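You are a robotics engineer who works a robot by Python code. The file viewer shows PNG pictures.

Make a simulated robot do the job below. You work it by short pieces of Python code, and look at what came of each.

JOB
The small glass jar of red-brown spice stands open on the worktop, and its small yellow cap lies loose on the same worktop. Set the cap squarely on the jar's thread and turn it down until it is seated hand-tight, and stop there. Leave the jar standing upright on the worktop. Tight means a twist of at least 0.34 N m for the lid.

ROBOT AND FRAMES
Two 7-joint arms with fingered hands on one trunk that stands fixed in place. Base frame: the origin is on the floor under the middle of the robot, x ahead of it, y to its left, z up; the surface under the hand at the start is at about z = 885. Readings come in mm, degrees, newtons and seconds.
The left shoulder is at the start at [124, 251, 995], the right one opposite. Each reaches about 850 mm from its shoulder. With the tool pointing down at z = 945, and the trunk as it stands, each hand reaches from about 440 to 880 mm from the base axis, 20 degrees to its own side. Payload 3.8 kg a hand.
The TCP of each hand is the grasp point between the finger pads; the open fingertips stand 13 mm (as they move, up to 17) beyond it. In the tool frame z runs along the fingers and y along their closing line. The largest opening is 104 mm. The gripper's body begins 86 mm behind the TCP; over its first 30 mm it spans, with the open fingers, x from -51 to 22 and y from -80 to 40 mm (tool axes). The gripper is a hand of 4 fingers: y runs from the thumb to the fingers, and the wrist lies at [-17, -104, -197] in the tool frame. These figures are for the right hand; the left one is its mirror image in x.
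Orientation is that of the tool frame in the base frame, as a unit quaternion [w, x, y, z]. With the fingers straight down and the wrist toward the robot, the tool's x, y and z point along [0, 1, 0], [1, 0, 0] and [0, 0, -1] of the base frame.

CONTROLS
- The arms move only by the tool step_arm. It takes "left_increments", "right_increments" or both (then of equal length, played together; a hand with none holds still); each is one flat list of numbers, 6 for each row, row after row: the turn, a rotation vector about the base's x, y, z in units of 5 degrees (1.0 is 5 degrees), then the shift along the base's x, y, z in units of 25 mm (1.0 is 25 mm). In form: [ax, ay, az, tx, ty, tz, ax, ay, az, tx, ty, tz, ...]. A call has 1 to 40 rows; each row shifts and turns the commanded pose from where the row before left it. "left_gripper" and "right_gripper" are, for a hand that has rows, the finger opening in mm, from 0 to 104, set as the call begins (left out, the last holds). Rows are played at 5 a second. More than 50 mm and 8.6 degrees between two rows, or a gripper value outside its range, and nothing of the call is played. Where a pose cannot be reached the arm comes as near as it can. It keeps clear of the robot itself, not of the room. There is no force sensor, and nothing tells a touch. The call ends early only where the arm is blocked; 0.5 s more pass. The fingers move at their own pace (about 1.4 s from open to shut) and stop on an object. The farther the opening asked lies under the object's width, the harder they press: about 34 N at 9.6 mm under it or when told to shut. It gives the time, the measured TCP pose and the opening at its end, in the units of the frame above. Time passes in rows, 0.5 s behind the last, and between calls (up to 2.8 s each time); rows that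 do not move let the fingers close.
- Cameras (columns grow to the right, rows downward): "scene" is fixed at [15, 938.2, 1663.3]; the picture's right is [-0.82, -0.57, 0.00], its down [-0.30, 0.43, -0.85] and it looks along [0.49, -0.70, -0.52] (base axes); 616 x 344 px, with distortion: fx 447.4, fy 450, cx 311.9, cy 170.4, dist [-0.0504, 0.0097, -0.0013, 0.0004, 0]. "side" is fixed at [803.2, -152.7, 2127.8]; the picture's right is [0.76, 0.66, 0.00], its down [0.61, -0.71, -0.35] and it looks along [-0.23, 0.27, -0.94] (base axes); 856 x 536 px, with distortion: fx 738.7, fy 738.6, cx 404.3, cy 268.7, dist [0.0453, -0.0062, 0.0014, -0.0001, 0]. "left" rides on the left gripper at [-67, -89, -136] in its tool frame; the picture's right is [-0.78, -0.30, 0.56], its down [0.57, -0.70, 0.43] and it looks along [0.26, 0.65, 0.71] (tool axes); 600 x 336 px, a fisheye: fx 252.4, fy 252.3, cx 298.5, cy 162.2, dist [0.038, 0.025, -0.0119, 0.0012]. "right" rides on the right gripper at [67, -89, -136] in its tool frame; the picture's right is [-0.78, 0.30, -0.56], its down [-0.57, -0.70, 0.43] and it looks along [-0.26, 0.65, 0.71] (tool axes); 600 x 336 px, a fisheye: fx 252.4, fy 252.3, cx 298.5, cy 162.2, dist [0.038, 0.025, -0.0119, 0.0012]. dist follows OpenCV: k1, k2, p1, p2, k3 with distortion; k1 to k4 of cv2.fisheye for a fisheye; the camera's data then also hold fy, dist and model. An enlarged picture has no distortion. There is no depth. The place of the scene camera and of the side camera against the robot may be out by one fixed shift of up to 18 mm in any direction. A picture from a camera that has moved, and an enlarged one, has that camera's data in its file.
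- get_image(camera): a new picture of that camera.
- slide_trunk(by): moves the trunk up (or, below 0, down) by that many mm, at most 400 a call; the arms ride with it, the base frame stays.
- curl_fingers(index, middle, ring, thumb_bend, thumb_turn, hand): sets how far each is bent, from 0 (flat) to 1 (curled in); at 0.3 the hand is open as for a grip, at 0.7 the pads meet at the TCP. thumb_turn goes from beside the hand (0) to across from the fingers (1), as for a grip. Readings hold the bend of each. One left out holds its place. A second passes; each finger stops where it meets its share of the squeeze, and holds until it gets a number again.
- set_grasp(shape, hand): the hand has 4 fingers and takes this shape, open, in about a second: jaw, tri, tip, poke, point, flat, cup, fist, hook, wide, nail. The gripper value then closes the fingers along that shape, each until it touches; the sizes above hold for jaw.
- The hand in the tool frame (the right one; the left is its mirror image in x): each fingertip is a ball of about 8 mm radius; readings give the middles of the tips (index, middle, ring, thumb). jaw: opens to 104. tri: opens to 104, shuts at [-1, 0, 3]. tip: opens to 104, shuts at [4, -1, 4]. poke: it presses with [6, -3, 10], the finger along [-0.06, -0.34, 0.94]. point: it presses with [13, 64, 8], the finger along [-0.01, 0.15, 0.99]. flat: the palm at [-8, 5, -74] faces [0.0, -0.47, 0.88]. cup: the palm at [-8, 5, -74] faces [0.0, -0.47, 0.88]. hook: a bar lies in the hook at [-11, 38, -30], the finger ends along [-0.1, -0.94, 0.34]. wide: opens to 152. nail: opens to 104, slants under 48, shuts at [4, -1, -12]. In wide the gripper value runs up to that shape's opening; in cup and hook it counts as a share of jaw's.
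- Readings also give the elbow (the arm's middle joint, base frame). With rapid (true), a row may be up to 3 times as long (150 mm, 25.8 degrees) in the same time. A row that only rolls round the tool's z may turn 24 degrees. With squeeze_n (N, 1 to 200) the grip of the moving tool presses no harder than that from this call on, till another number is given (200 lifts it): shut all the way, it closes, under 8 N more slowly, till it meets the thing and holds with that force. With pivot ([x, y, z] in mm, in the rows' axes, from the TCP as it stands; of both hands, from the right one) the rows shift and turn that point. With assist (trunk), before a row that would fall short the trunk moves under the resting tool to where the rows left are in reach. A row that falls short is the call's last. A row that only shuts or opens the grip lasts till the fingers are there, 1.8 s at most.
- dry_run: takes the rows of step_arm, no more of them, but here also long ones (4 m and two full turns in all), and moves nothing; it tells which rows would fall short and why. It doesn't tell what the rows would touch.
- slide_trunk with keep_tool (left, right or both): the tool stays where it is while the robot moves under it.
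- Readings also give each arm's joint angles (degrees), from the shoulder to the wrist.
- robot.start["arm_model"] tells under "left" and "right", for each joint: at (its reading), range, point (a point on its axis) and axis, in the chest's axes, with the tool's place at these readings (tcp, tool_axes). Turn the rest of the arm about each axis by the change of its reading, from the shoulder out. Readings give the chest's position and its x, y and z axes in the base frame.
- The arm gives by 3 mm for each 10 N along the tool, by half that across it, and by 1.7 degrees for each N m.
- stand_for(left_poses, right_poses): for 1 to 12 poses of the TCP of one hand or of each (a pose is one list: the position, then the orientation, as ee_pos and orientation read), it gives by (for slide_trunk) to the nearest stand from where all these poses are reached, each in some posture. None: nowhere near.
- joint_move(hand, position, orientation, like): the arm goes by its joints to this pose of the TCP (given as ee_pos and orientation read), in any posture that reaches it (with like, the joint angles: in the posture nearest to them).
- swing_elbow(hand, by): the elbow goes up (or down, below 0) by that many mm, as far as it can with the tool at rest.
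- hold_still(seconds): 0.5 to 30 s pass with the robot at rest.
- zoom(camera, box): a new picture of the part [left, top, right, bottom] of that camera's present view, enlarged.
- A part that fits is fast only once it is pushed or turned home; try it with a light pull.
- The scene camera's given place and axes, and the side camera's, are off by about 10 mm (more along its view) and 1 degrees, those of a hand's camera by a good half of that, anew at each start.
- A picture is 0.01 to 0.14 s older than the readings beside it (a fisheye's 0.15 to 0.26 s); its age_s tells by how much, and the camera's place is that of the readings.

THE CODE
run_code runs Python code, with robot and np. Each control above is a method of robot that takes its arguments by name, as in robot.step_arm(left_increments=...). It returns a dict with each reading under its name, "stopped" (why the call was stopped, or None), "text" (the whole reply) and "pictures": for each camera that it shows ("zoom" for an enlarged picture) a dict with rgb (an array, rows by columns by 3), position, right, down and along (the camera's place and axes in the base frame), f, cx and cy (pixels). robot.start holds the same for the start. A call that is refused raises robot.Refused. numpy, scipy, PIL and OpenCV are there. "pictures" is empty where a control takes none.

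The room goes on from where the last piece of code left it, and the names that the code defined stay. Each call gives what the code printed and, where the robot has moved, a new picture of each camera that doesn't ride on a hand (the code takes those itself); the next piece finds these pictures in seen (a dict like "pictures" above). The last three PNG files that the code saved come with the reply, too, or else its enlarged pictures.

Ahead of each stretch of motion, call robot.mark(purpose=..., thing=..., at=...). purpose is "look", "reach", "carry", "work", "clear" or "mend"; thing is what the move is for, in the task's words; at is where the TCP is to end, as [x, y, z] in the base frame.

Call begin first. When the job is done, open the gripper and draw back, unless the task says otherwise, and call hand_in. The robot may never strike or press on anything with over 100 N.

Request:
begin()

```text
The code runs in /workdir/runs/start0.
t: 0.0
left_ee_pos: [514.0, 304.3, 1206.4]
left_orientation: [0.0, 0.707, 0.707, -0.001]
left_opening: 103.6
left_shape: jaw
left_bend: [0.3, 0.3, 0.3, 0.3, 0.98]
left_fingertips: [[-11.8, 58.5, 2.8], [11.5, 61.3, 3.5], [35.8, 59.8, 0.4], [0.6, -60.2, 1.2]]
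left_joint angles: [148.0, 46.2, -67.9, 83.7, 90.5, -115.5, 38.2]
left_elbow: [295.9, 466.4, 1163.6]
right_ee_pos: [586.6, -116.2, 1114.2]
right_orientation: [-0.001, 0.707, 0.708, -0.001]
right_opening: 103.7
right_shape: jaw
right_bend: [0.3, 0.3, 0.3, 0.3, 0.98]
right_fingertips: [[11.8, 59.2, 3.2], [-11.5, 59.6, 4.1], [-35.5, 59.2, 0.3], [0.4, -60.0, 0.9]]
right_joint angles: [125.8, 21.4, -55.8, 87.6, 70.5, -115.6, 56.7]
right_elbow: [410.4, -348.7, 1116.1]
trunk travel left (down, up): [-150.0, 606.0]
chest position: [110.5, 1.3, 999.8]
chest axes: [[0.9588, -0.0004, -0.2841], [0.0002, 1.0, -0.0006], [0.2841, 0.0005, 0.9588]]
at 0 s; pictures: scene, side
```

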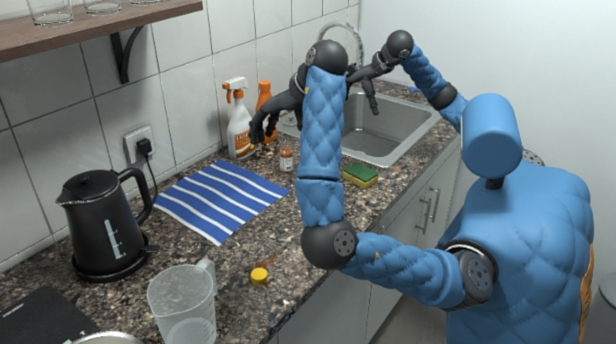

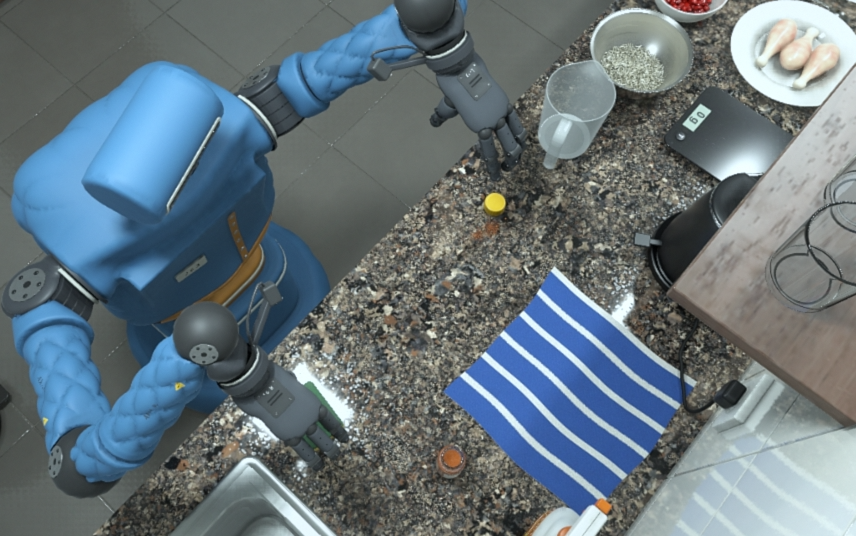

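```python
import json
from PIL import Image
s=robot.start
for k,v in s.items():
    if k=='pictures':
        for c,p in v.items():
            print(c,{a:(b.shape if a=='rgb' else b) for a,b in p.items()})
    else: print(k,v)
Z={}
Z['side_jar']=robot.zoom(camera='side',box=[410,420,490,500])['pictures']['zoom']
Z['side_cap']=robot.zoom(camera='side',box=[455,165,535,245])['pictures']['zoom']
Z['scene_jar']=robot.zoom(camera='scene',box=[255,130,315,190])['pictures']['zoom']
Z['scene_cap']=robot.zoom(camera='scene',box=[230,245,290,305])['pictures']['zoom']
for k,p in Z.items():
    print(k,{a:(b.shape if a=='rgb' else b) for a,b in p.items()})
    Image.fromarray(p['rgb']).save(k+'.png')
```

```text
stopped None
text t: 0.0
left_ee_pos: [514.0, 304.3, 1206.4]
left_orientation: [0.0, 0.707, 0.707, -0.001]
left_opening: 103.6
left_shape: jaw
left_bend: [0.3, 0.3, 0.3, 0.3, 0.98]
left_fingertips: [[-11.8, 58.5, 2.8], [11.5, 61.3, 3.5], [35.8, 59.8, 0.4], [0.6, -60.2, 1.2]]
left_joint angles: [148.0, 46.2, -67.9, 83.7, 90.5, -115.5, 38.2]
left_elbow: [295.9, 466.4, 1163.6]
right_ee_pos: [586.6, -116.2, 1114.2]
right_orientation: [-0.001, 0.707, 0.708, -0.001]
right_opening: 103.7
right_shape: jaw
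right_bend: [0.3, 0.3, 0.3, 0.3, 0.98]
right_fingertips: [[11.8, 59.2, 3.2], [-11.5, 59.6, 4.1], [-35.5, 59.2, 0.3], [0.4, -60.0, 0.9]]
right_joint angles: [125.8, 21.4, -55.8, 87.6, 70.5, -115.6, 56.7]
right_elbow: [410.4, -348.7, 1116.1]
trunk travel left (down, up): [-150.0, 606.0]
chest position: [110.5, 1.3, 999.8]
chest axes: [[0.9588, -0.0004, -0.2841], [0.0002, 1.0, -0.0006], [0.2841, 0.0005, 0.9588]]
t 0.0
left_ee_pos [514.0, 304.3, 1206.4]
left_orientation [0.0, 0.707, 0.707, -0.001]
left_opening 103.6
left_shape jaw
left_bend [0.3, 0.3, 0.3, 0.3, 0.98]
left_fingertips [[-11.8, 58.5, 2.8], [11.5, 61.3, 3.5], [35.8, 59.8, 0.4], [0.6, -60.2, 1.2]]
left_joint angles [148.0, 46.2, -67.9, 83.7, 90.5, -115.5, 38.2]
left_elbow [295.9, 466.4, 1163.6]
right_ee_pos [586.6, -116.2, 1114.2]
right_orientation [-0.001, 0.707, 0.708, -0.001]
right_opening 103.7
right_shape jaw
right_bend [0.3, 0.3, 0.3, 0.3, 0.98]
right_fingertips [[11.8, 59.2, 3.2], [-11.5, 59.6, 4.1], [-35.5, 59.2, 0.3], [0.4, -60.0, 0.9]]
right_joint angles [125.8, 21.4, -55.8, 87.6, 70.5, -115.6, 56.7]
right_elbow [410.4, -348.7, 1116.1]
trunk travel left (down, up) [-150.0, 606.0]
chest position [110.5, 1.3, 999.8]
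chest axes [[0.9588, -0.0004, -0.2841], [0.0002, 1.0, -0.0006], [0.2841, 0.0005, 0.9588]]
scene {'position': array([  15. ,  938.2, 1663.3]), 'right': array([-0.8211, -0.5708,  0.    ]), 'down': array([-0.2989,  0.43  , -0.8519]), 'along': array([ 0.4863, -0.6995, -0.5237]), 'f': 447.4, 'cx': 311.9, 'cy': 170.4, 'fy': 450.0, 'dist': array([-0.0504,  0.0097, -0.0013,  0.0004,  0.    ]), 'model': 'radial', 'age_s': 0.088, 'rgb': (344, 616, 3)}
right {'position': array([ 497.4,  -49. , 1251. ]), 'right': array([ 0.2961, -0.7757,  0.5574]), 'down': array([-0.7019, -0.5725, -0.4239]), 'along': array([ 0.6479, -0.2656, -0.7139]), 'f': 252.4, 'cx': 298.5, 'cy': 162.2, 'fy': 252.3, 'dist': array([ 0.038 ,  0.025 , -0.0119,  0.0012]), 'model': 'fisheye', 'age_s': 0.161, 'rgb': (336, 600, 3)}
left {'position': array([ 426.4,  237.1, 1343.5]), 'right': array([-0.2979, -0.7758, -0.5563]), 'down': array([-0.7006,  0.5735, -0.4246]), 'along': array([ 0.6484,  0.2632, -0.7143]), 'f': 252.4, 'cx': 298.5, 'cy': 162.2, 'fy': 252.3, 'dist': array([ 0.038 ,  0.025 , -0.0119,  0.0012]), 'model': 'fisheye', 'age_s': 0.245, 'rgb': (336, 600, 3)}
side {'position': array([ 803.2, -152.7, 2127.8]), 'right': array([0.755 , 0.6557, 0.    ]), 'down': array([ 0.6134, -0.7063, -0.3533]), 'along': array([-0.2317,  0.2668, -0.9355]), 'f': 738.7, 'cx': 404.3, 'cy': 268.7, 'fy': 738.6, 'dist': array([ 0.0453, -0.0062,  0.0014, -0.0001,  0.    ]), 'model': 'radial', 'age_s': 0.08, 'rgb': (536, 856, 3)}
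arm_model {'left': {'at': [148.01, 46.17, -67.94, 83.69, 90.49, -115.54, 38.25], 'range': [[-66.0, 170.0], [-23.0, 147.0], [-147.0, 147.0], [2.0, 144.0], [-164.0, 164.0], [-115.0, 115.0], [-172.0, 172.0]], 'point': [[15.0, 181.0, 0.1], [15.0, 250.0, 0.1], [50.2, 319.8, 57.2], [133.3, 463.5, 212.9], [150.7, 433.5, 306.4], [165.3, 320.4, 473.5], [209.6, 320.4, 441.0]], 'axis': [[0.0002, -1.0, -0.0006], [-0.8507, -0.0005, 0.5257], [-0.364, -0.7211, -0.5896], [0.9309, -0.2598, -0.2569], [-0.0719, 0.5591, -0.826], [-0.3662, -0.7851, -0.4996], [-0.8061, -0.0006, 0.5918]], 'slides': [False, False, False, False, False, False, False], 'tcp': [321.8, 303.7, 315.3], 'tool_axes': [[-0.0003, 1.0, 0.0007], [0.9577, 0.0, 0.2876], [0.2876, 0.0007, -0.9577]]}, 'right': {'at': [125.85, 21.41, -55.79, 87.58, 70.55, -115.62, 56.68], 'range': [[-66.0, 170.0], [-23.0, 147.0], [-147.0, 147.0], [2.0, 144.0], [-164.0, 164.0], [-115.0, 115.0], [-172.0, 172.0]], 'point': [[15.1, -182.3, -0.1], [15.1, -251.3, -0.2], [87.8, -286.6, 52.9], [254.9, -346.3, 195.4], [272.0, -286.3, 273.2], [260.7, -133.8, 405.8], [305.0, -133.8, 373.3]], 'axis': [[0.0002, -1.0, -0.0006], [0.5895, 0.0006, -0.8078], [0.7521, -0.3653, 0.5486], [-0.6532, -0.5238, 0.5467], [-0.0558, 0.7534, 0.6552], [0.4945, -0.5492, 0.6737], [0.8062, 0.0002, -0.5916]], 'slides': [False, False, False, False, False, False, False], 'tcp': [417.3, -117.0, 247.7], 'tool_axes': [[-0.0002, 1.0, 0.0001], [0.9577, 0.0002, 0.2879], [0.2879, 0.0001, -0.9577]]}}
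side_jar {'position': array([ 803.2, -152.7, 2127.8]), 'right': array([0.755 , 0.6557, 0.    ]), 'down': array([ 0.6134, -0.7063, -0.3533]), 'along': array([-0.2317,  0.2668, -0.9355]), 'f': 5003.2, 'cx': 119.3, 'cy': -1021.5, 'age_s': 0.08, 'rgb': (537, 856, 3)}
side_cap {'position': array([ 803.2, -152.7, 2127.8]), 'right': array([0.755 , 0.6557, 0.    ]), 'down': array([ 0.6134, -0.7063, -0.3533]), 'along': array([-0.2317,  0.2668, -0.9355]), 'f': 4956.4, 'cx': -179.9, 'cy': 695.6, 'age_s': 0.08, 'rgb': (537, 856, 3)}
scene_jar {'position': array([  15. ,  938.2, 1663.3]), 'right': array([-0.8211, -0.5708,  0.    ]), 'down': array([-0.2989,  0.43  , -0.8519]), 'along': array([ 0.4863, -0.6995, -0.5237]), 'f': 2596.9, 'cx': 464.2, 'cy': 233.2, 'age_s': 0.088, 'rgb': (346, 616, 3)}
scene_cap {'position': array([  15. ,  938.2, 1663.3]), 'right': array([-0.8211, -0.5708,  0.    ]), 'down': array([-0.2989,  0.43  , -0.8519]), 'along': array([ 0.4863, -0.6995, -0.5237]), 'f': 2560.7, 'cx': 606.8, 'cy': -425.4, 'age_s': 0.088, 'rgb': (346, 616, 3)}
at 0 s; pictures: side_cap.png, scene_jar.png, scene_cap.png
```

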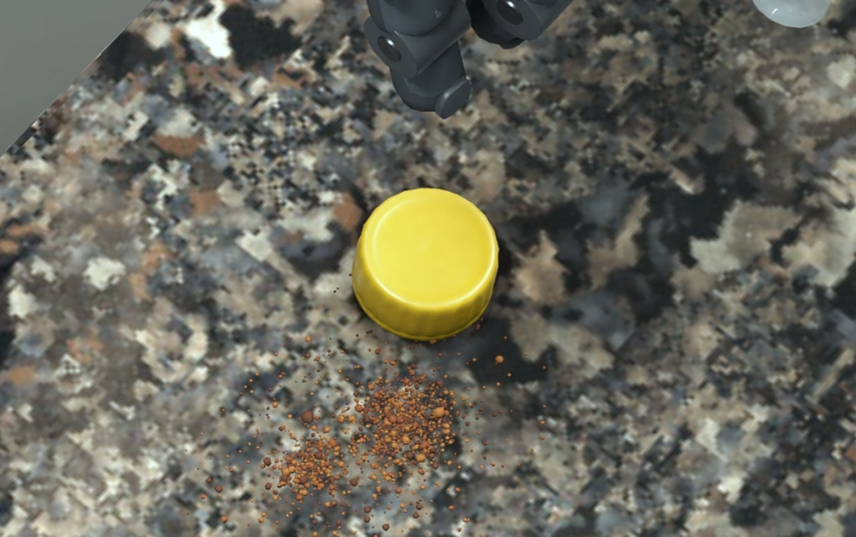

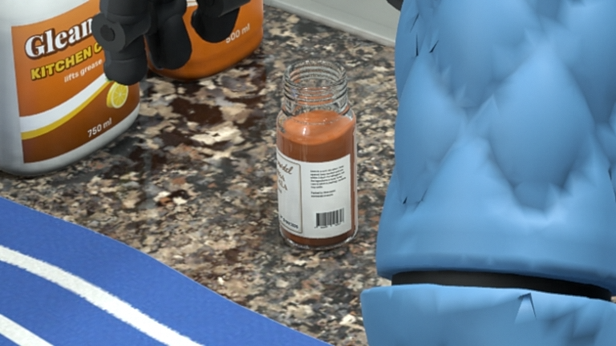

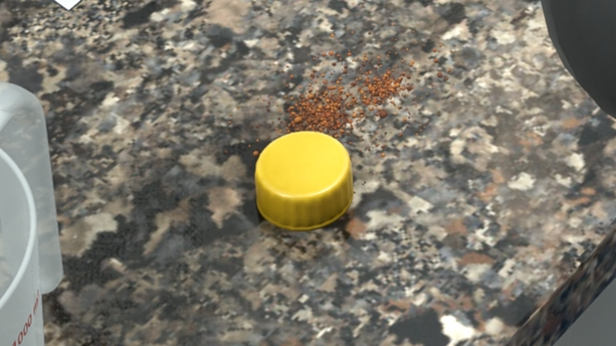

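View /workdir/runs/start0/side_jar.png

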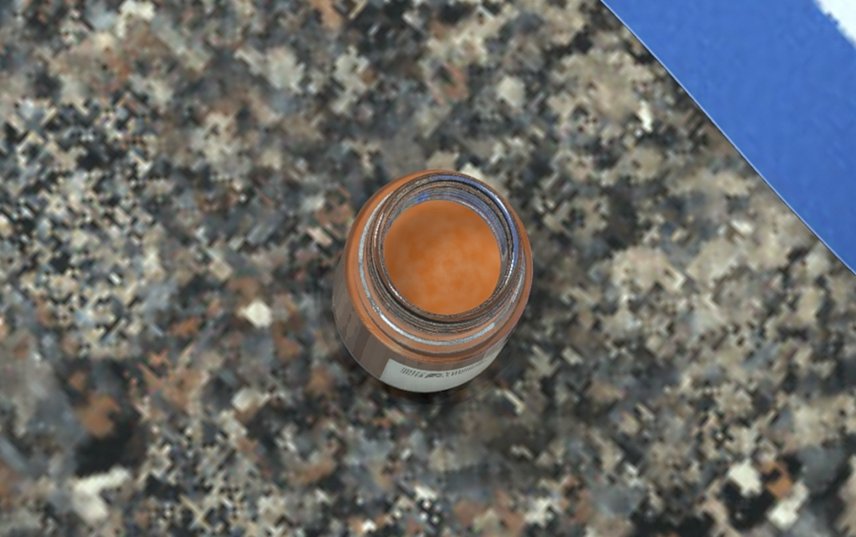

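```python
H={}
for c in ['left','right']:
    p=robot.get_image(camera=c)['pictures'][c]
    H[c]=p
    Image.fromarray(p['rgb']).resize((1200,672),Image.LANCZOS).save(c+'.png')
```

```text
at 0 s; pictures: left.png, right.png
```

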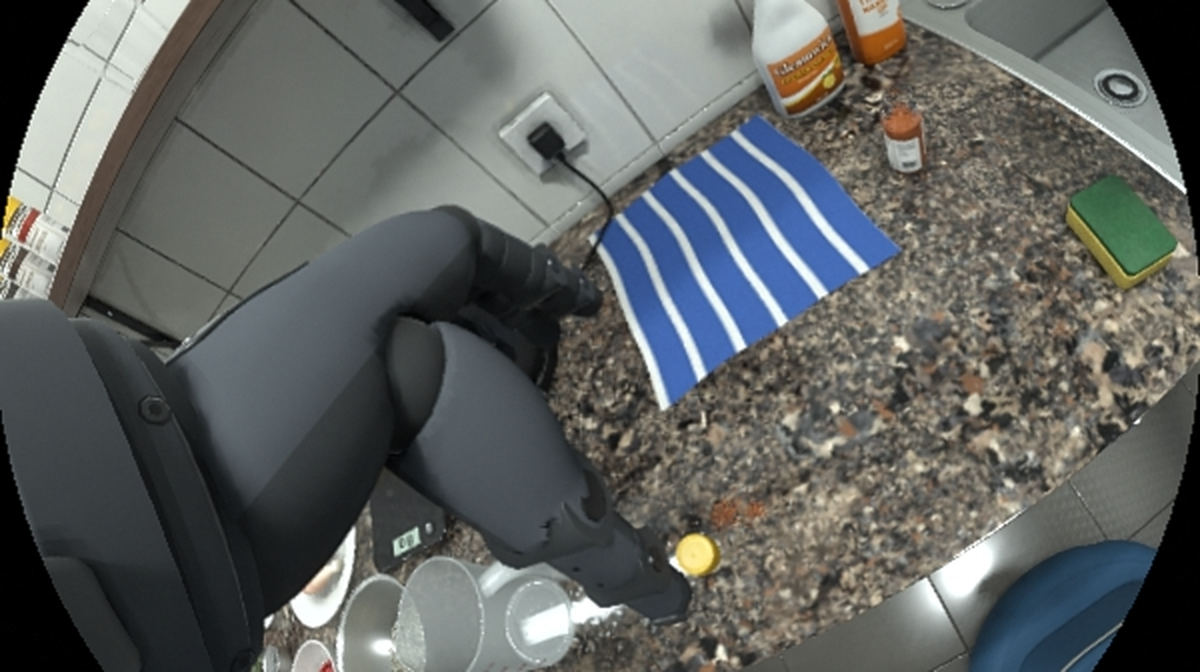

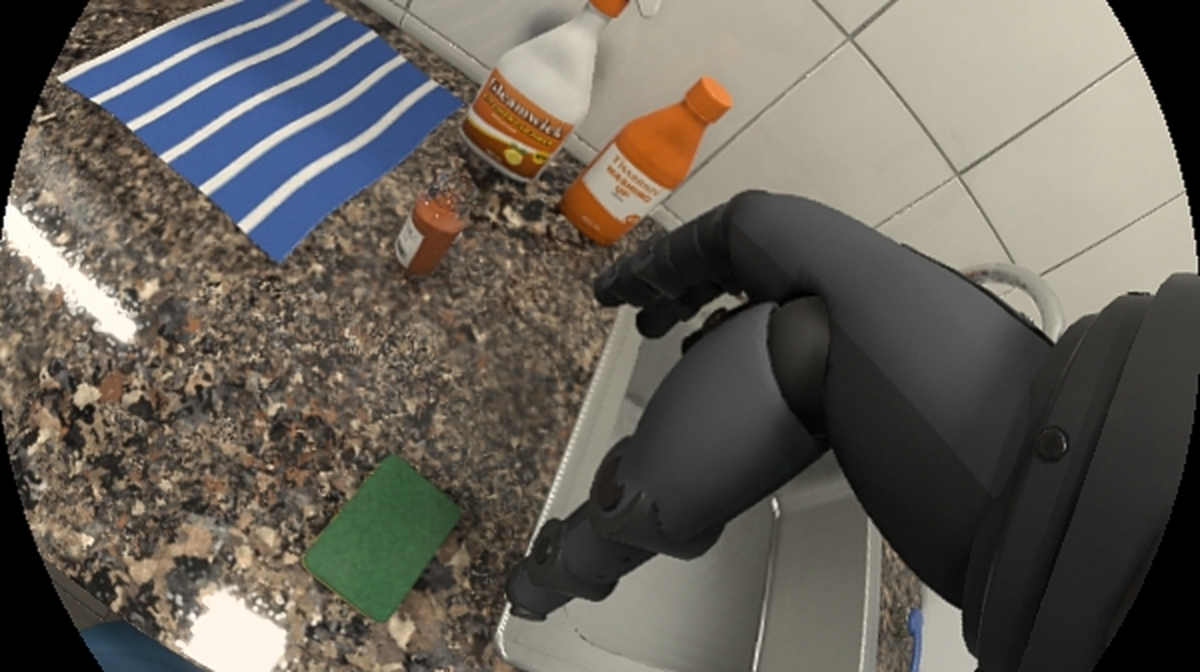

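```python
Z['left_cap']=robot.zoom(camera='left',box=[320,250,376,306])['pictures']['zoom']
Z['left_jar']=robot.zoom(camera='left',box=[424,38,480,94])['pictures']['zoom']
Z['right_jar']=robot.zoom(camera='right',box=[185,80,245,140])['pictures']['zoom']
for k in ['left_cap','left_jar','right_jar']:
    p=Z[k]
    print(k,{a:(b.shape if a=='rgb' else b) for a,b in p.items()})
    Image.fromarray(p['rgb']).save(k+'.png')
```

```text
left_cap {'position': array([ 426.4,  237.1, 1343.5]), 'right': array([-0.2979, -0.7758, -0.5563]), 'down': array([-0.7006,  0.5735, -0.4246]), 'along': array([ 0.6484,  0.2632, -0.7143]), 'f': 2087.8, 'cx': -157.5, 'cy': -755.4, 'age_s': 0.245, 'rgb': (600, 600, 3)}
left_jar {'position': array([ 426.4,  237.1, 1343.5]), 'right': array([-0.2979, -0.7758, -0.5563]), 'down': array([-0.7006,  0.5735, -0.4246]), 'along': array([ 0.6484,  0.2632, -0.7143]), 'f': 1600.8, 'cx': -878.5, 'cy': 1044.4, 'age_s': 0.245, 'rgb': (600, 600, 3)}
right_jar {'position': array([ 497.4,  -49. , 1251. ]), 'right': array([ 0.2961, -0.7757,  0.5574]), 'down': array([-0.7019, -0.5725, -0.4239]), 'along': array([ 0.6479, -0.2656, -0.7139]), 'f': 2152.9, 'cx': 1063.6, 'cy': 781.3, 'age_s': 0.161, 'rgb': (600, 600, 3)}
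at 0 s; pictures: left_cap.png, left_jar.png, right_jar.png
```

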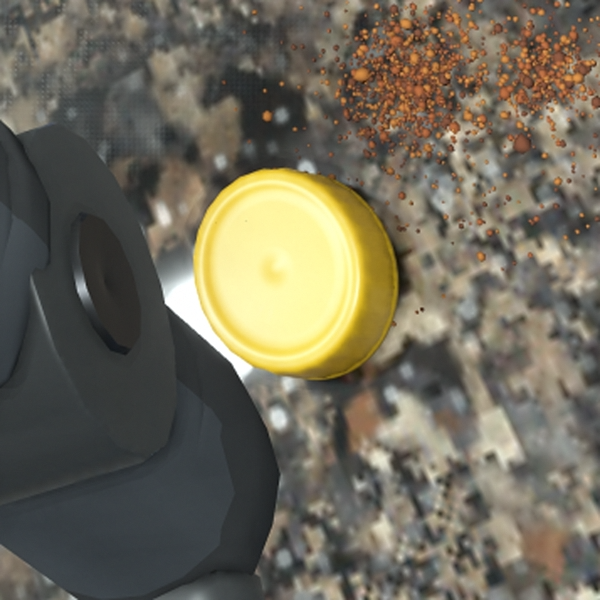

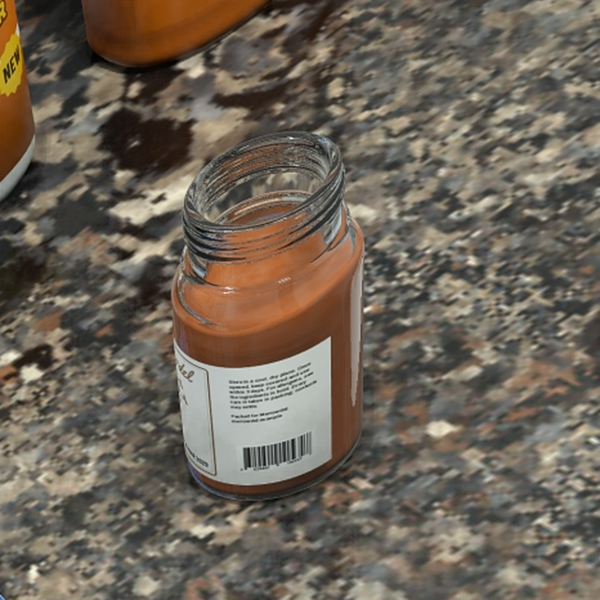

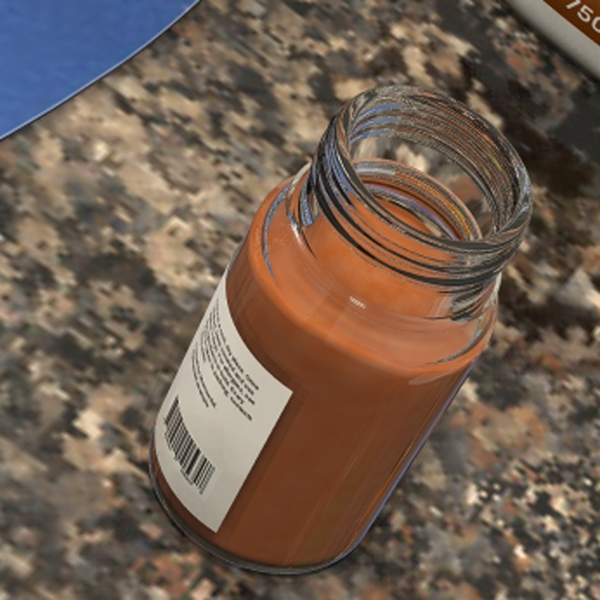

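```python
import cv2
from scipy.spatial.transform import Rotation as Rot
from scipy.optimize import least_squares
np.set_printoptions(precision=2,suppress=True,linewidth=160)
def ray(p,u,v):
    x=(u-p['cx'])/p['f']; y=(v-p['cy'])/p.get('fy',p['f'])
    if 'model' in p:
        K=np.array([[p['f'],0,p['cx']],[0,p['fy'],p['cy']],[0,0,1.]])
        pt=np.array([[[u,v]]],float)
        if p['model']=='fisheye': x,y=cv2.fisheye.undistortPoints(pt,K,np.array(p['dist']))[0,0]
        else: x,y=cv2.undistortPoints(pt,K,np.array(p['dist']))[0,0]
    d=x*p['right']+y*p['down']+p['along']
    return np.array(p['position'],float),d/np.linalg.norm(d)
def proj(p,X):
    X=np.atleast_2d(X)-p['position']
    c=np.stack([X@p['right'],X@p['down'],X@p['along']],1)
    if 'model' in p:
        K=np.array([[p['f'],0,p['cx']],[0,p['fy'],p['cy']],[0,0,1.]])
        if p['model']=='fisheye': return cv2.fisheye.projectPoints(c[None],np.zeros(3),np.zeros(3),K,np.array(p['dist']))[0][0]
        return cv2.projectPoints(c,np.zeros(3),np.zeros(3),K,np.array(p['dist']))[0][:,0]
    return np.stack([p['cx']+p['f']*c[:,0]/c[:,2],p['cy']+p['f']*c[:,1]/c[:,2]],1)
def tri(rs,w=None):
    A=np.zeros((3,3));b=np.zeros(3)
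    for i,(o,d) in enumerate(rs):
        M=(np.eye(3)-np.outer(d,d))*(1 if w is None else w[i]);A+=M;b+=M@o
    X=np.linalg.solve(A,b)
    return X,[np.linalg.norm(np.cross(X-o,d)) for o,d in rs]
def onz(r,z):
    o,d=r; return o+d*(z-o[2])/d[2]
rc=[ray(Z['side_cap'],429,247),ray(Z['scene_cap'],303.5,164),ray(Z['left_cap'],275,269)]
rj=[ray(Z['side_jar'],445,246),ray(Z['scene_jar'],315,76),ray(Z['left_jar'],265,180),ray(Z['right_jar'],430,166)]
print(tri(rc));print([onz(r,903) for r in rc])
print(tri(rj));print(tri(rj[2:]));print([onz(r,970) for r in rj])
for nm,(u,v) in {'side_cap':(360,247)}.items(): print(onz(ray(Z[nm],360,247),903)-onz(ray(Z[nm],498,247),903))
print(onz(ray(Z['side_jar'],370,246),970)-onz(ray(Z['side_jar'],520,246),970))
```

```text
(array([536.82, 394.21, 923.7 ]), [np.float64(7.262089061691974), np.float64(5.862496207068537), np.float64(11.864185531901347)])
[array([539.59, 404.82, 903.  ]), array([558.73, 375.28, 903.  ]), array([529.51, 400.03, 903.  ])]
(array([765.07,  -8.47, 997.46]), [np.float64(8.189888288897842), np.float64(19.50923430956193), np.float64(14.644910917292064), np.float64(9.316393210680612)])
(array([756.76,  -5.46, 989.36]), [np.float64(2.7313374104126766), np.float64(2.7313374104124537)])
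[array([772.53,  -5.23, 970.  ]), array([824.95, -79.05, 970.  ]), array([770.91, -17.14, 970.  ]), array([780.1,  -2.1, 970. ])]
[-28.5  -24.75  -0.  ]
[-25.57 -22.21   0.  ]
at 0 s; pictures: none, as the robot has not moved
```

```python
def zoom(cam,box):
    return robot.zoom(camera=cam,box=[float(b) for b in box])['pictures']['zoom']
def zoom_at(cam,X,half,ref=None):
    p=ref if ref is not None else robot.get_image(camera=cam)['pictures'][cam]
    u,v=proj(p,X)[0]; h,w=p['rgb'].shape[:2]
    u=np.clip(u,half,w-half); v=np.clip(v,half,h-half)
    return zoom(cam,[round(u-half),round(v-half),round(u+half),round(v+half)])
def ortho(p,c,z,half=60,res=0.5):
    n=int(2*half/res)
    g=(np.arange(n)-(n-1)/2)*res
    X=np.stack([c[0]-g[:,None]+0*g[None,:],c[1]-g[None,:]+0*g[:,None],np.full((n,n),z)],-1).reshape(-1,3)
    uv=proj(p,X).reshape(n,n,2).astype(np.float32)
    return cv2.remap(p['rgb'],uv[...,0],uv[...,1],cv2.INTER_AREA if False else cv2.INTER_LINEAR)
P0=robot.start['pictures']
spots=[(540,340),(530,200),(620,250),(600,100),(690,30),(700,-90),(800,-50),(530,40),(640,400)]
ZS={}
for i,c in enumerate(spots):
    for cam,half in [('side',45),('scene',35),('left',40),('right',45)]:
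        u,v=proj(P0[cam],np.array([c[0],c[1],885.]))[0]
        h,w=P0[cam]['rgb'].shape[:2]
        if 10<u<w-10 and 10<v<h-10:
            try: ZS[i,cam]=zoom_at(cam,np.array([c[0],c[1],885.]),half,P0[cam])
            except Exception as e: print(i,cam,e)
rows=[]
for cam in ['side','scene','left','right']:
    rows.append(np.hstack([ortho(ZS[i,cam],c,885,60,0.6) if (i,cam) in ZS else np.zeros((200,200,3),np.uint8) for i,c in enumerate(spots)]))
Image.fromarray(np.vstack(rows)).save('ortho.png')
```

```text
at 0 s; pictures: ortho.png
```

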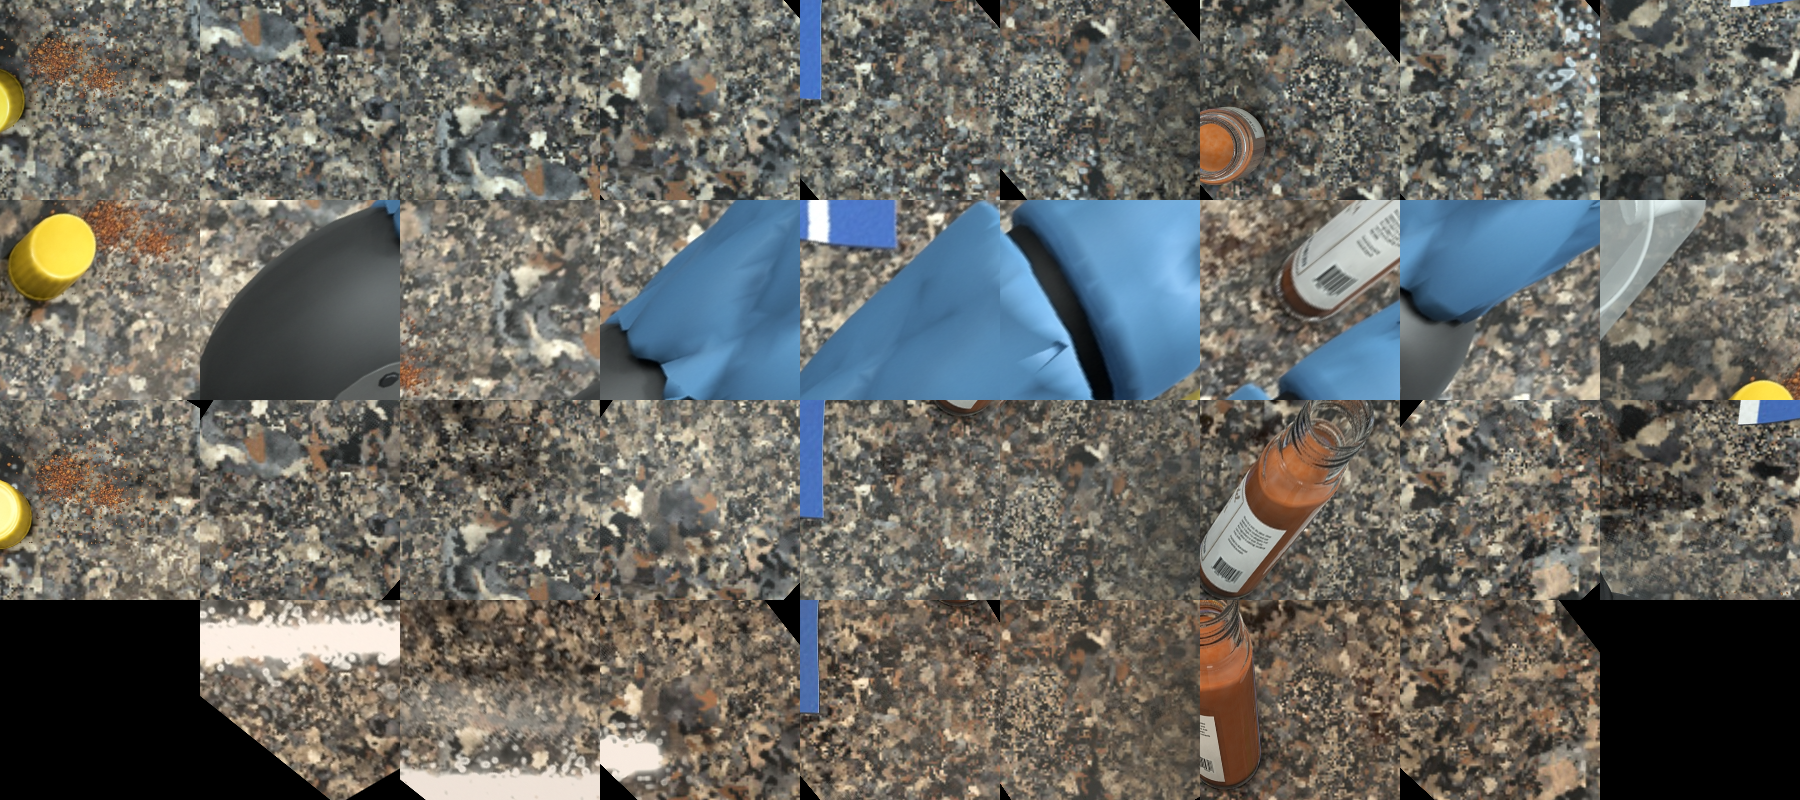

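```python
CAMS=['side','scene','left','right']
corr={c:np.zeros(6) for c in CAMS}; zt=885.
def fix(p,cam,cr=None):
    cr=corr[cam] if cr is None else cr
    R=np.stack([p['right'],p['down'],p['along']],1)
    U,_,Vt=np.linalg.svd(R);R=U@Vt
    R2=R@Rot.from_rotvec(np.radians(cr[:3])).as_matrix()
    q=dict(p); q['position']=np.array(p['position'])+R@cr[3:]
    q['right'],q['down'],q['along']=R2[:,0],R2[:,1],R2[:,2]
    return q
def rays(p,uv):
    uv=np.atleast_2d(uv).astype(float)
    if 'model' in p:
        K=np.array([[p['f'],0,p['cx']],[0,p['fy'],p['cy']],[0,0,1.]])
        xy=(cv2.fisheye.undistortPoints if p['model']=='fisheye' else cv2.undistortPoints)(uv[None],K,np.array(p['dist'])).reshape(-1,2)
    else: xy=(uv-[p['cx'],p['cy']])/p['f']
    d=xy[:,:1]*p['right']+xy[:,1:]*p['down']+p['along']
    return d/np.linalg.norm(d,axis=1,keepdims=True)
def plane(p,uv,z):
    d=rays(p,uv);o=p['position']
    return o+d*((z-o[2])/d[:,2])[:,None]
def hp(im):
    g=cv2.cvtColor(im,cv2.COLOR_RGB2GRAY).astype(np.float32)
    return cv2.GaussianBlur(g,(0,0),1.2)-cv2.GaussianBlur(g,(0,0),8)
def match(pa,ca,pb,cb,c,half=70,res=0.5,tw=24,search=50,step=40,thr=0.7):
    qa,qb=fix(pa,ca),fix(pb,cb)
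    A0=ortho(qa,c,zt,half,res);B0=ortho(qb,c,zt,half,res)
    A=hp(A0);B=hp(B0);n=A.shape[0]
    out=[]
    for i in range(tw,n-tw,step):
        for j in range(tw,n-tw,step):
            T=A[i-tw:i+tw+1,j-tw:j+tw+1]
            t0=A0[i-tw:i+tw+1,j-tw:j+tw+1].astype(float)
            if T.std()<5 or (t0.sum(2)==0).any() or ((t0.max(2)-t0.min(2))>90).mean()>0.02: continue
            i0,j0=max(0,i-tw-search),max(0,j-tw-search)
            S=B[i0:i+tw+1+search,j0:j+tw+1+search]
            r=cv2.matchTemplate(S,T,cv2.TM_CCOEFF_NORMED)
            a,b=np.unravel_index(r.argmax(),r.shape)
            if r[a,b]<thr or a in(0,r.shape[0]-1) or b in (0,r.shape[1]-1): continue
            da=0.5*(r[a-1,b]-r[a+1,b])/(r[a-1,b]-2*r[a,b]+r[a+1,b]);db=0.5*(r[a,b-1]-r[a,b+1])/(r[a,b-1]-2*r[a,b]+r[a,b+1])
            W=lambda i,j:np.array([c[0]-(i-(n-1)/2)*res,c[1]-(j-(n-1)/2)*res,zt])
            out.append(np.r_[proj(qa,W(i,j))[0],proj(qb,W(i0+a+da+tw,j0+b+db+tw))[0]])
    return np.array(out)
MM=[]
for i,c in enumerate(spots):
    for ca,cb in [('side','left'),('side','right'),('left','right'),('side','scene')]:
        if (i,ca) in ZS and (i,cb) in ZS:
            m=match(ZS[i,ca],ca,ZS[i,cb],cb,c,search=80 if cb=='scene' else 40)
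            print(i,ca,cb,len(m),end='; ')
            if len(m)>2: MM.append((ZS[i,ca],ca,ZS[i,cb],cb,m))
PT=[[(Z['side_cap'],'side',429,247),(Z['scene_cap'],'scene',303.5,164),(Z['left_cap'],'left',275,269)],
    [(Z['side_jar'],'side',445,246),(Z['scene_jar'],'scene',315,76),(Z['left_jar'],'left',265,180),(Z['right_jar'],'right',430,166)]]
def bundle(zs=3.0):
    global zt
    def res(x):
        cr={c:x[6*i:6*i+6] for i,c in enumerate(CAMS)};z=x[24];r=[]
        for pa,ca,pb,cb,m in MM:
            e=(plane(fix(pa,ca,cr[ca]),m[:,:2],z)-plane(fix(pb,cb,cr[cb]),m[:,2:],z))[:,:2]
            r.append(e.ravel()/0.4/np.sqrt(max(1,len(m)/6)))
        for obs in PT:
            rs=[ray(fix(p,c,cr[c]),u,v) for p,c,u,v in obs];X,_=tri(rs)
            for o,d in rs: r.append(np.cross(X-o,d)/0.7)
        pr=[]
        for c in CAMS:
            pr.append(cr[c]/(np.array([.7,.7,.7,12,12,16]) if c in('side','scene') else np.array([.35,.35,.35,3.5,3.5,4.5])))
        r=np.concatenate(r); r=np.sign(r)*np.sqrt(2*4*(np.sqrt(1+r**2/4)-1))
        return np.r_[r,np.concatenate(pr),(z-885)/zs]
    x0=np.r_[np.concatenate([corr[c] for c in CAMS]),zt]
    s=least_squares(res,x0)
    for i,c in enumerate(CAMS): corr[c]=s.x[6*i:6*i+6]
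    zt=s.x[24]; sd=np.sqrt(np.diag(np.linalg.inv(s.jac.T@s.jac)))
    print('\nrms',np.sqrt(np.mean(s.fun**2)),'zt',zt,sd[24])
    for i,c in enumerate(CAMS): print(c,corr[c],sd[6*i:6*i+6])
    for obs in PT: print(tri([ray(fix(p,c),u,v) for p,c,u,v in obs]))
bundle(5)
```

```text
0 side left 29; 0 side scene 13; 1 side left 33; 1 side right 12; 1 left right 13; 1 side scene 1; 2 side left 34; 2 side right 23; 2 left right 23; 2 side scene 15; 3 side left 34; 3 side right 28; 3 left right 20; 3 side scene 1; 4 side left 24; 4 side right 23; 4 left right 22; 4 side scene 0; 5 side left 26; 5 side right 25; 5 left right 28; 5 side scene 0; 6 side left 12; 6 side right 19; 6 left right 7; 6 side scene 0; 7 side left 30; 7 side right 32; 7 left right 27; 7 side scene 1; 8 side left 33; 8 side scene 17; 
rms 0.3726849822739271 zt 887.0730209686928 3.5949139746278935
side [ 0.39 -0.19 -0.44 -5.95  6.97 16.49] [0.12 0.13 0.2  3.84 3.69 7.76]
scene [-0.7   0.08 -0.6   4.08 12.57 11.51] [0.12 0.21 0.15 4.88 3.58 8.2 ]
left [-0.1   0.22 -0.65 -2.14 -1.12 -1.19] [0.12 0.11 0.15 2.62 2.45 2.78]
right [-0.37  0.27  0.42 -0.58  0.83  0.86] [0.13 0.1  0.15 2.61 2.49 2.78]
(array([528.46, 397.07, 904.51]), [np.float64(0.14332026301479406), np.float64(0.24332646680912146), np.float64(0.10768779090731509)])
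(array([762.66,  -8.67, 985.74]), [np.float64(0.2065251883428717), np.float64(0.7502407572419058), np.float64(0.9633448031092), np.float64(0.45443154563789023)])
at 0 s; pictures: none, as the robot has not moved
```

```python
def circ(c,r,axis=(0,0,1),n=72):
    a=np.array(axis,float);a/=np.linalg.norm(a)
    u=np.cross(a,[1,0,0.01]);u/=np.linalg.norm(u);v=np.cross(a,u)
    t=np.linspace(0,2*np.pi,n)
    return np.array(c)+r*(np.cos(t)[:,None]*u+np.sin(t)[:,None]*v)
def overlay(p,cam,curves,pts=(),scale=1):
    q=fix(p,cam);im=np.ascontiguousarray(p['rgb']).copy()
    if scale!=1: im=cv2.resize(im,None,fx=scale,fy=scale,interpolation=cv2.INTER_CUBIC)
    cols=[(0,255,0),(255,0,255),(0,255,255),(255,0,0),(0,0,255),(255,255,255)]
    for k,c in enumerate(curves):
        for u,v in (proj(q,c)+0.5)*scale-0.5:
            if abs(u)<5000 and abs(v)<5000: cv2.circle(im,(int(round(u)),int(round(v))),1,cols[k%6],-1)
    for X in pts:
        u,v=(proj(q,X)[0]+0.5)*scale-0.5
        if abs(u)<5000 and abs(v)<5000: cv2.drawMarker(im,(int(round(u)),int(round(v))),(255,0,0),cv2.MARKER_CROSS,12,1)
    return im
def tile(ims,h=600):
    return np.hstack([cv2.resize(i,(int(i.shape[1]*h/i.shape[0]),h),interpolation=cv2.INTER_CUBIC) for i in ims])
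cap=np.array([528.46,397.07,904.5]);jar=np.array([762.66,-8.67,985.7])
cc=[circ(cap-[0,0,1],18),circ([cap[0],cap[1],zt],18.5)]
Image.fromarray(tile([overlay(Z[k+'_cap'],k,cc)[sl] for k,sl in [('side',np.s_[150:380,310:540]),('scene',np.s_[110:250,230:380]),('left',np.s_[130:420,150:440])]])).save('a.png')
jc=[circ(jar,16),circ([jar[0],jar[1],zt+3],22),circ([jar[0],jar[1],zt+70],22),circ(jar-[0,0,16],16)]
Image.fromarray(tile([overlay(Z[k+'_jar'],k,jc)[sl] for k,sl in [('side',np.s_[130:420,300:560]),('scene',np.s_[40:270,250:380]),('left',np.s_[100:520,140:400]),('right',np.s_[60:600,120:560])]],700)).save('b.png')
```

```text
at 0 s; pictures: a.png
```

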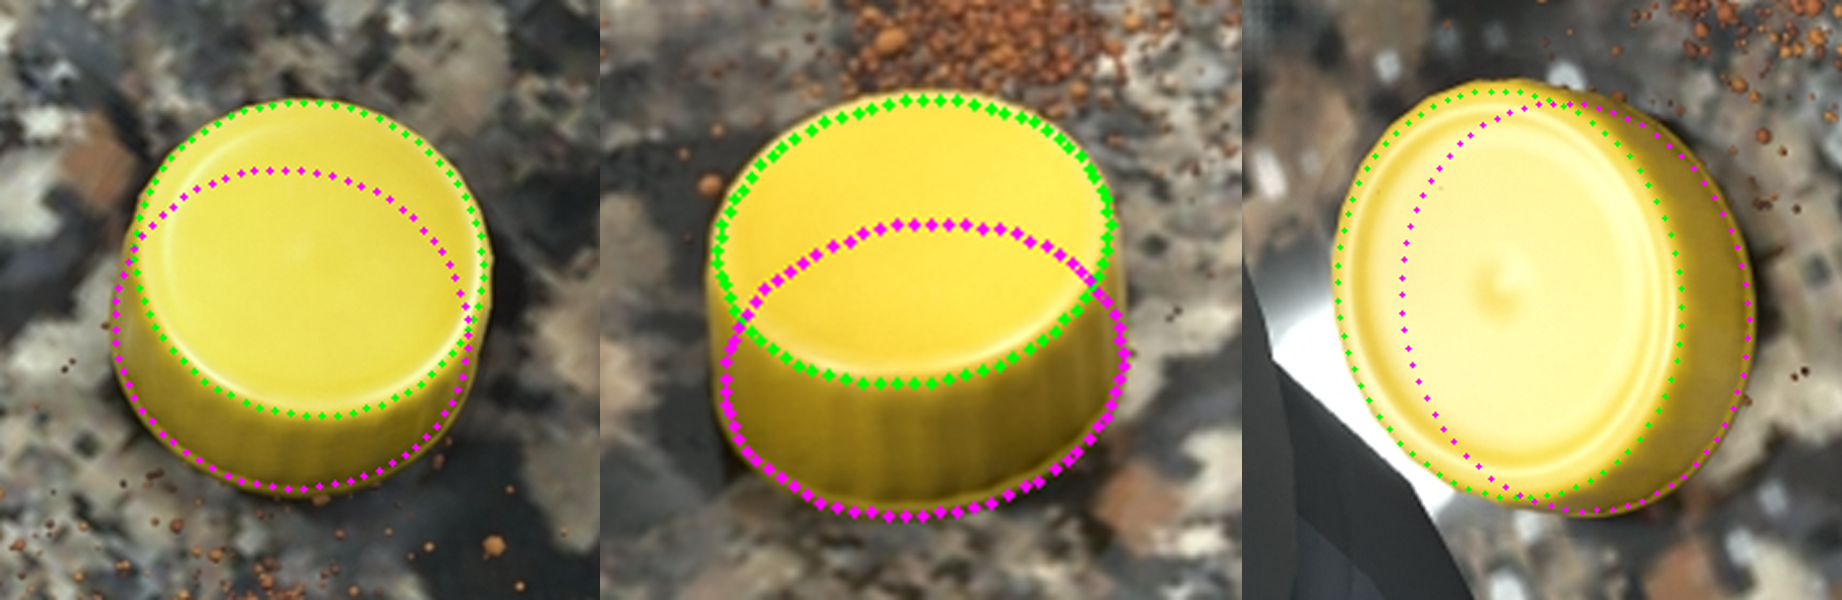

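View /workdir/runs/start0/b.png

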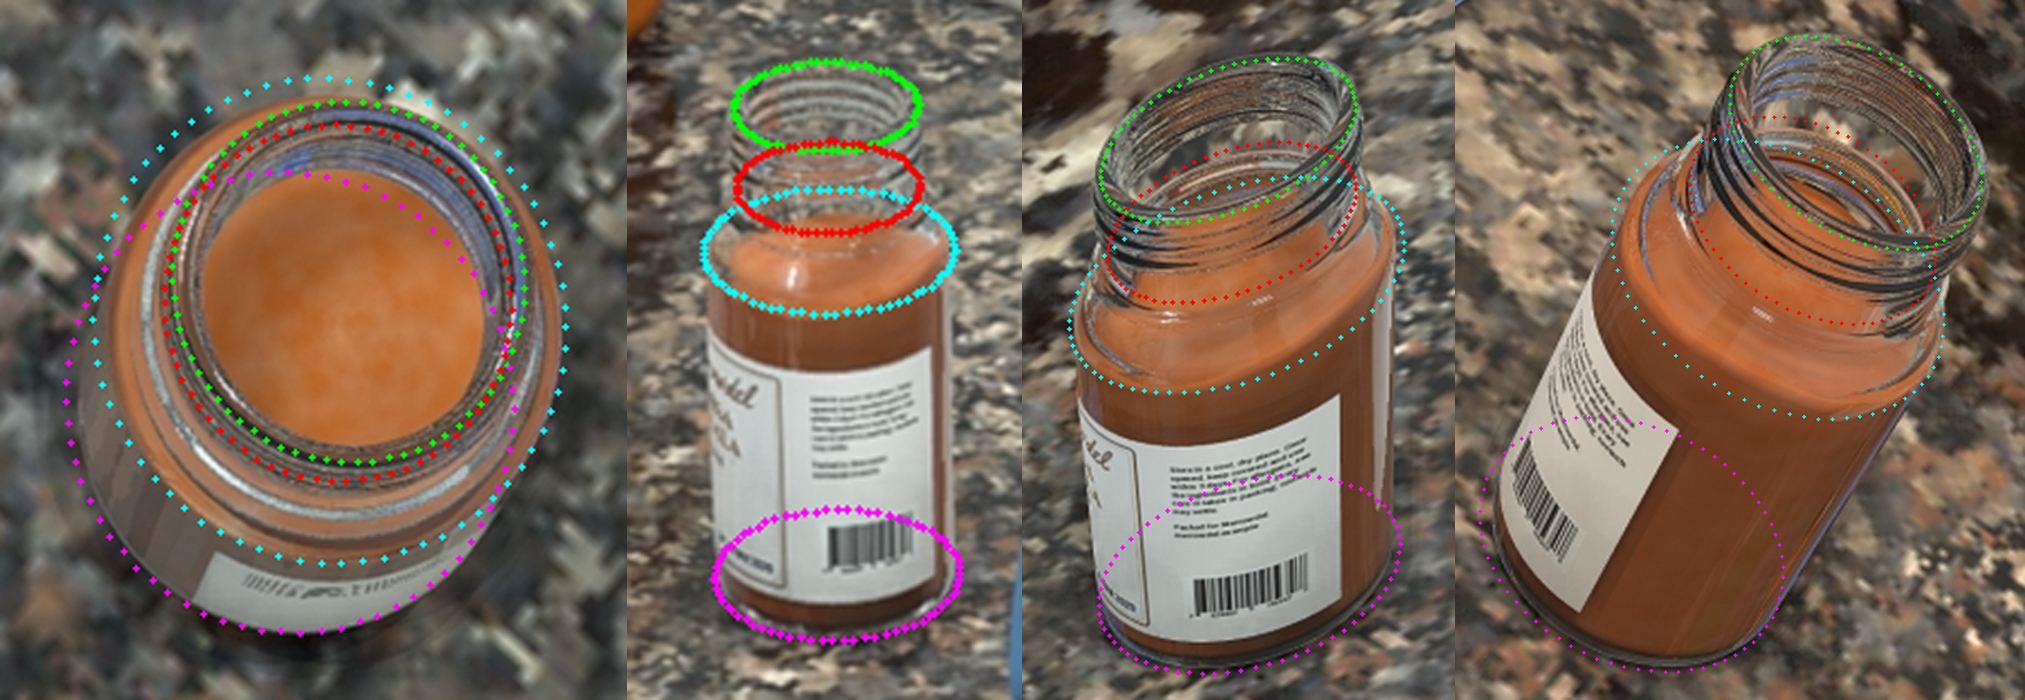

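```python
AM=robot.start['arm_model']
chestP=np.array(robot.start['chest position']);chestR=np.array(robot.start['chest axes']).T
def fk(hand,q,cP=None,cR=None,full=False):
    m=AM[hand];cP=chestP if cP is None else cP;cR=chestR if cR is None else cR
    R=np.eye(3);t=np.zeros(3);pts=[]
    for i in range(7):
        a=np.array(m['axis'][i]);a=a/np.linalg.norm(a);p=np.array(m['point'][i])
        pts.append(cP+cR@(R@p+t))
        Ri=Rot.from_rotvec(a*np.radians(q[i]-m['at'][i])).as_matrix()
        t=R@(p-Ri@p)+t;R=R@Ri
    P=cP+cR@(R@np.array(m['tcp'])+t);Rt=cR@R@np.array(m['tool_axes']).T
    return (P,Rt,np.array(pts)) if full else (P,Rt)
def Rdown(yaw):  # yaw: heading of tool y
    return Rot.from_euler('z',yaw,degrees=True).as_matrix()@np.array([[0,1,0],[1,0,0],[0,0,-1.]])
def Rside(psi,tilt):
    z=np.array([np.cos(np.radians(psi))*np.cos(np.radians(tilt)),np.sin(np.radians(psi))*np.cos(np.radians(tilt)),-np.sin(np.radians(tilt))])
    y=np.array([np.sin(np.radians(psi)),-np.cos(np.radians(psi)),0]);return np.stack([np.cross(y,z),y,z],1)
def quat(R):
    q=Rot.from_matrix(R).as_quat();return [float(q[3]),float(q[0]),float(q[1]),float(q[2])]
def qR(q): return Rot.from_quat([q[1],q[2],q[3],q[0]]).as_matrix()
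def ik(hand,P,R,q0,w=0.02,**k):
    rg=np.array(AM[hand]['range'])
    def f(q):
        p,r=fk(hand,q,**k);return np.r_[p-P,np.degrees(Rot.from_matrix(r@R.T).as_rotvec())*3,w*(q-q0)]
    s=least_squares(f,np.clip(q0,rg[:,0]+1.1,rg[:,1]-1.1),bounds=(rg[:,0]+1,rg[:,1]-1))
    return s.x,np.linalg.norm(s.fun[:6])
print(fk('left',AM['left']['at']))
q=np.array(AM['left']['at'])
for sg in (1,-1):
    q=np.array(AM['left']['at'])
    for yaw in range(-30,-30+sg*200,sg*15):
        q,e=ik('left',np.array([jar[0],jar[1],992]),Rdown(yaw),q)
        print(yaw,q.round(0),round(e,1),fk('left',q,full=True)[2][3].round(0))
        if e>20:break
print('right')
for psi in (45,60,75,90):
  for tilt in (10,20,30):
    q,e=ik('right',np.array([jar[0],jar[1],zt+50]),Rside(psi,tilt),np.array(AM['right']['at']))
    pts=fk('right',q,full=True)[2]
    print(psi,tilt,q.round(0),round(e,1),pts[3].round(0),pts[5].round(0))
# neighbours
for nm,cam,uv in [('sponge','right',[(197,228),(230,256),(192,311),(152,281)]),('orange','right',[(282,105),(300,122),(315,115)]),('spray','right',[(232,68),(250,86),(267,90)]),('cloth','right',[(141,131)]),('sinkrim','right',[(310,152),(248,320)])]:
    print(nm,plane(fix(P0[cam],cam),uv,zt+(28 if nm=='sponge' else 0)).round(0).tolist())
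print('jug rim',plane(fix(P0['side'],'side'),[(550,165),(550,75),(600,62),(614,100),(580,120)],zt+150).round(0).tolist())
```

```text
(array([ 508.68,  305.03, 1210.5 ]), array([[ 0.,  1.,  0.],
       [ 1., -0.,  0.],
       [ 0.,  0., -1.]]))
-30 [122.  -7. -75.  24.  83. -73.   2.] 0.1 [ 427.  182. 1090.]
-15 [123.  -6. -80.  30.  77. -74.  23.] 0.0 [ 427.  186. 1093.]
0 [125. -11. -84.  27.  73. -78.  38.] 0.0 [ 420.  163. 1097.]
15 [126. -20. -86.  11.  70. -81.  46.] 3.0 [ 400.  112. 1095.]
30 [126. -22. -89.  11.  67. -85.  61.] 13.6 [ 396.  103. 1092.]
45 [126. -22. -90.  14.  64. -91.  76.] 27.4 [ 397.  103. 1091.]
-30 [122.  -7. -75.  24.  83. -73.   2.] 0.1 [ 427.  182. 1090.]
-45 [123. -11. -68.  11.  89. -73. -22.] 5.5 [ 420.  162. 1094.]
-60 [122. -10. -62.  11.  91. -76. -38.] 17.0 [ 424.  171. 1091.]
-75 [121.  -9. -57.  11.  92. -79. -52.] 31.2 [ 426.  177. 1089.]
right
45 10 [ 71.  12. -50.  95.  -9. -63. 136.] 0.0 [ 397. -296.  826.] [550. -74. 955.]
45 20 [ 78.  14. -54.  94.   2. -71. 130.] 0.0 [ 415. -302.  862.] [554. -69. 989.]
45 30 [ 86.  13. -57.  91.  12. -78. 125.] 0.0 [ 430. -300.  899.] [ 563.  -61. 1021.]
60 10 [ 62.   6. -29.  94.  10. -49. 101.] 0.0 [ 372. -271.  788.] [ 574. -127.  955.]
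60 20 [ 72.  13. -40.  93.  16. -58. 106.] 0.0 [ 400. -305.  833.] [ 577. -121.  989.]
60 30 [ 81.  16. -48.  90.  23. -66. 106.] 0.0 [ 419. -317.  878.] [ 583. -111. 1021.]
75 10 [ 66.  11. -28.  86.  41. -42.  78.] 0.0 [ 384. -299.  808.] [ 611. -171.  955.]
75 20 [ 73.  15. -36.  86.  41. -49.  83.] 0.0 [ 401. -319.  842.] [ 613. -166.  989.]
75 30 [ 81.  18. -43.  84.  43. -56.  84.] 0.0 [ 417. -328.  880.] [ 616. -154. 1021.]
90 10 [ 72.  13. -29.  72.  75. -44.  48.] 0.0 [ 402. -307.  839.] [ 658. -205.  955.]
90 20 [ 78.  15. -35.  72.  71. -49.  53.] 0.0 [ 413. -320.  866.] [ 658. -199.  989.]
90 30 [ 84.  17. -41.  72.  67. -54.  56.] 0.0 [ 424. -324.  895.] [ 658. -187. 1021.]
sponge [[598.0, -79.0, 915.0], [587.0, -136.0, 915.0], [499.0, -122.0, 915.0], [509.0, -62.0, 915.0]]
orange [[935.0, -100.0, 887.0], [926.0, -155.0, 887.0], [982.0, -181.0, 887.0]]
spray [[934.0, 39.0, 887.0], [921.0, -18.0, 887.0], [945.0, -53.0, 887.0]]
cloth [[684.0, 74.0, 887.0]]
sinkrim [[868.0, -204.0, 887.0], [520.0, -207.0, 887.0]]
jug rim [[584.0, 448.0, 1037.0], [476.0, 587.0, 1037.0], [525.0, 665.0, 1037.0], [589.0, 619.0, 1037.0], [569.0, 549.0, 1037.0]]
at 0 s; pictures: none, as the robot has not moved
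```

```python
def yawrange(xy,z=992,y0=-20,**k):
    out=[]
    q0,e=ik('left',np.array([xy[0],xy[1],z]),Rdown(y0),np.array(AM['left']['at']),**k)
    for sg in (1,-1):
        q=q0.copy();last=None
        for yaw in range(y0,y0+sg*260,sg*10):
            q,e=ik('left',np.array([xy[0],xy[1],z]),Rdown(yaw),q,**k)
            if e>1:break
            last=(yaw,q.round(0))
        out.append(last)
    return out
for xy in [(720,10),(680,30),(640,60),(600,100),(560,120),(600,50)]:
    print(xy,yawrange(xy))
for span in [(-60,30),(-90,60),(-120,90)]:
    poses=[[float(jar[0]),float(jar[1]),992.]+quat(Rdown(y)) for y in np.linspace(*span,5)]
    try: print(span,robot.stand_for(left_poses=poses,right_poses=[[float(jar[0]),float(jar[1]),zt+50]+quat(Rside(65,20))])['text'])
    except Exception as e: print(e)
```

```text
(720, 10) [(40, array([ 127.,  -15.,  -89.,   29.,   66., -100.,   77.])), (-70, array([121.,  -5., -64.,  17.,  97., -85., -44.]))]
(680, 30) [(60, array([ 128.,  -12.,  -90.,   37.,   69., -114.,   99.])), (-90, array([118.,   2., -62.,  29., 103., -95., -55.]))]
(640, 60) [(90, array([ 141.,  -19., -138.,   34.,  124., -114.,  121.])), (-120, array([ 121.,   -4.,  -63.,   15.,  108., -114.,  -86.]))]
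(600, 100) [(110, array([ 149.,  -14., -146.,   49.,  141., -114.,  141.])), (-140, array([ 126.,    9.,  -94.,   38.,  141., -114.,  -97.]))]
(560, 120) [(120, array([ 154.,   -6., -141.,   63.,  144., -114.,  156.])), (-160, array([ 137.,   11., -116.,   52.,  158., -114., -117.]))]
(600, 50) [(100, array([ 148.,  -20., -146.,   43.,  141., -114.,  133.])), (-140, array([ 127.,   -0.,  -96.,   29.,  143., -114.,  -97.]))]
(-60, 30) by: None
(-90, 60) by: None
(-120, 90) by: None
at 0 s; pictures: scene, side
```

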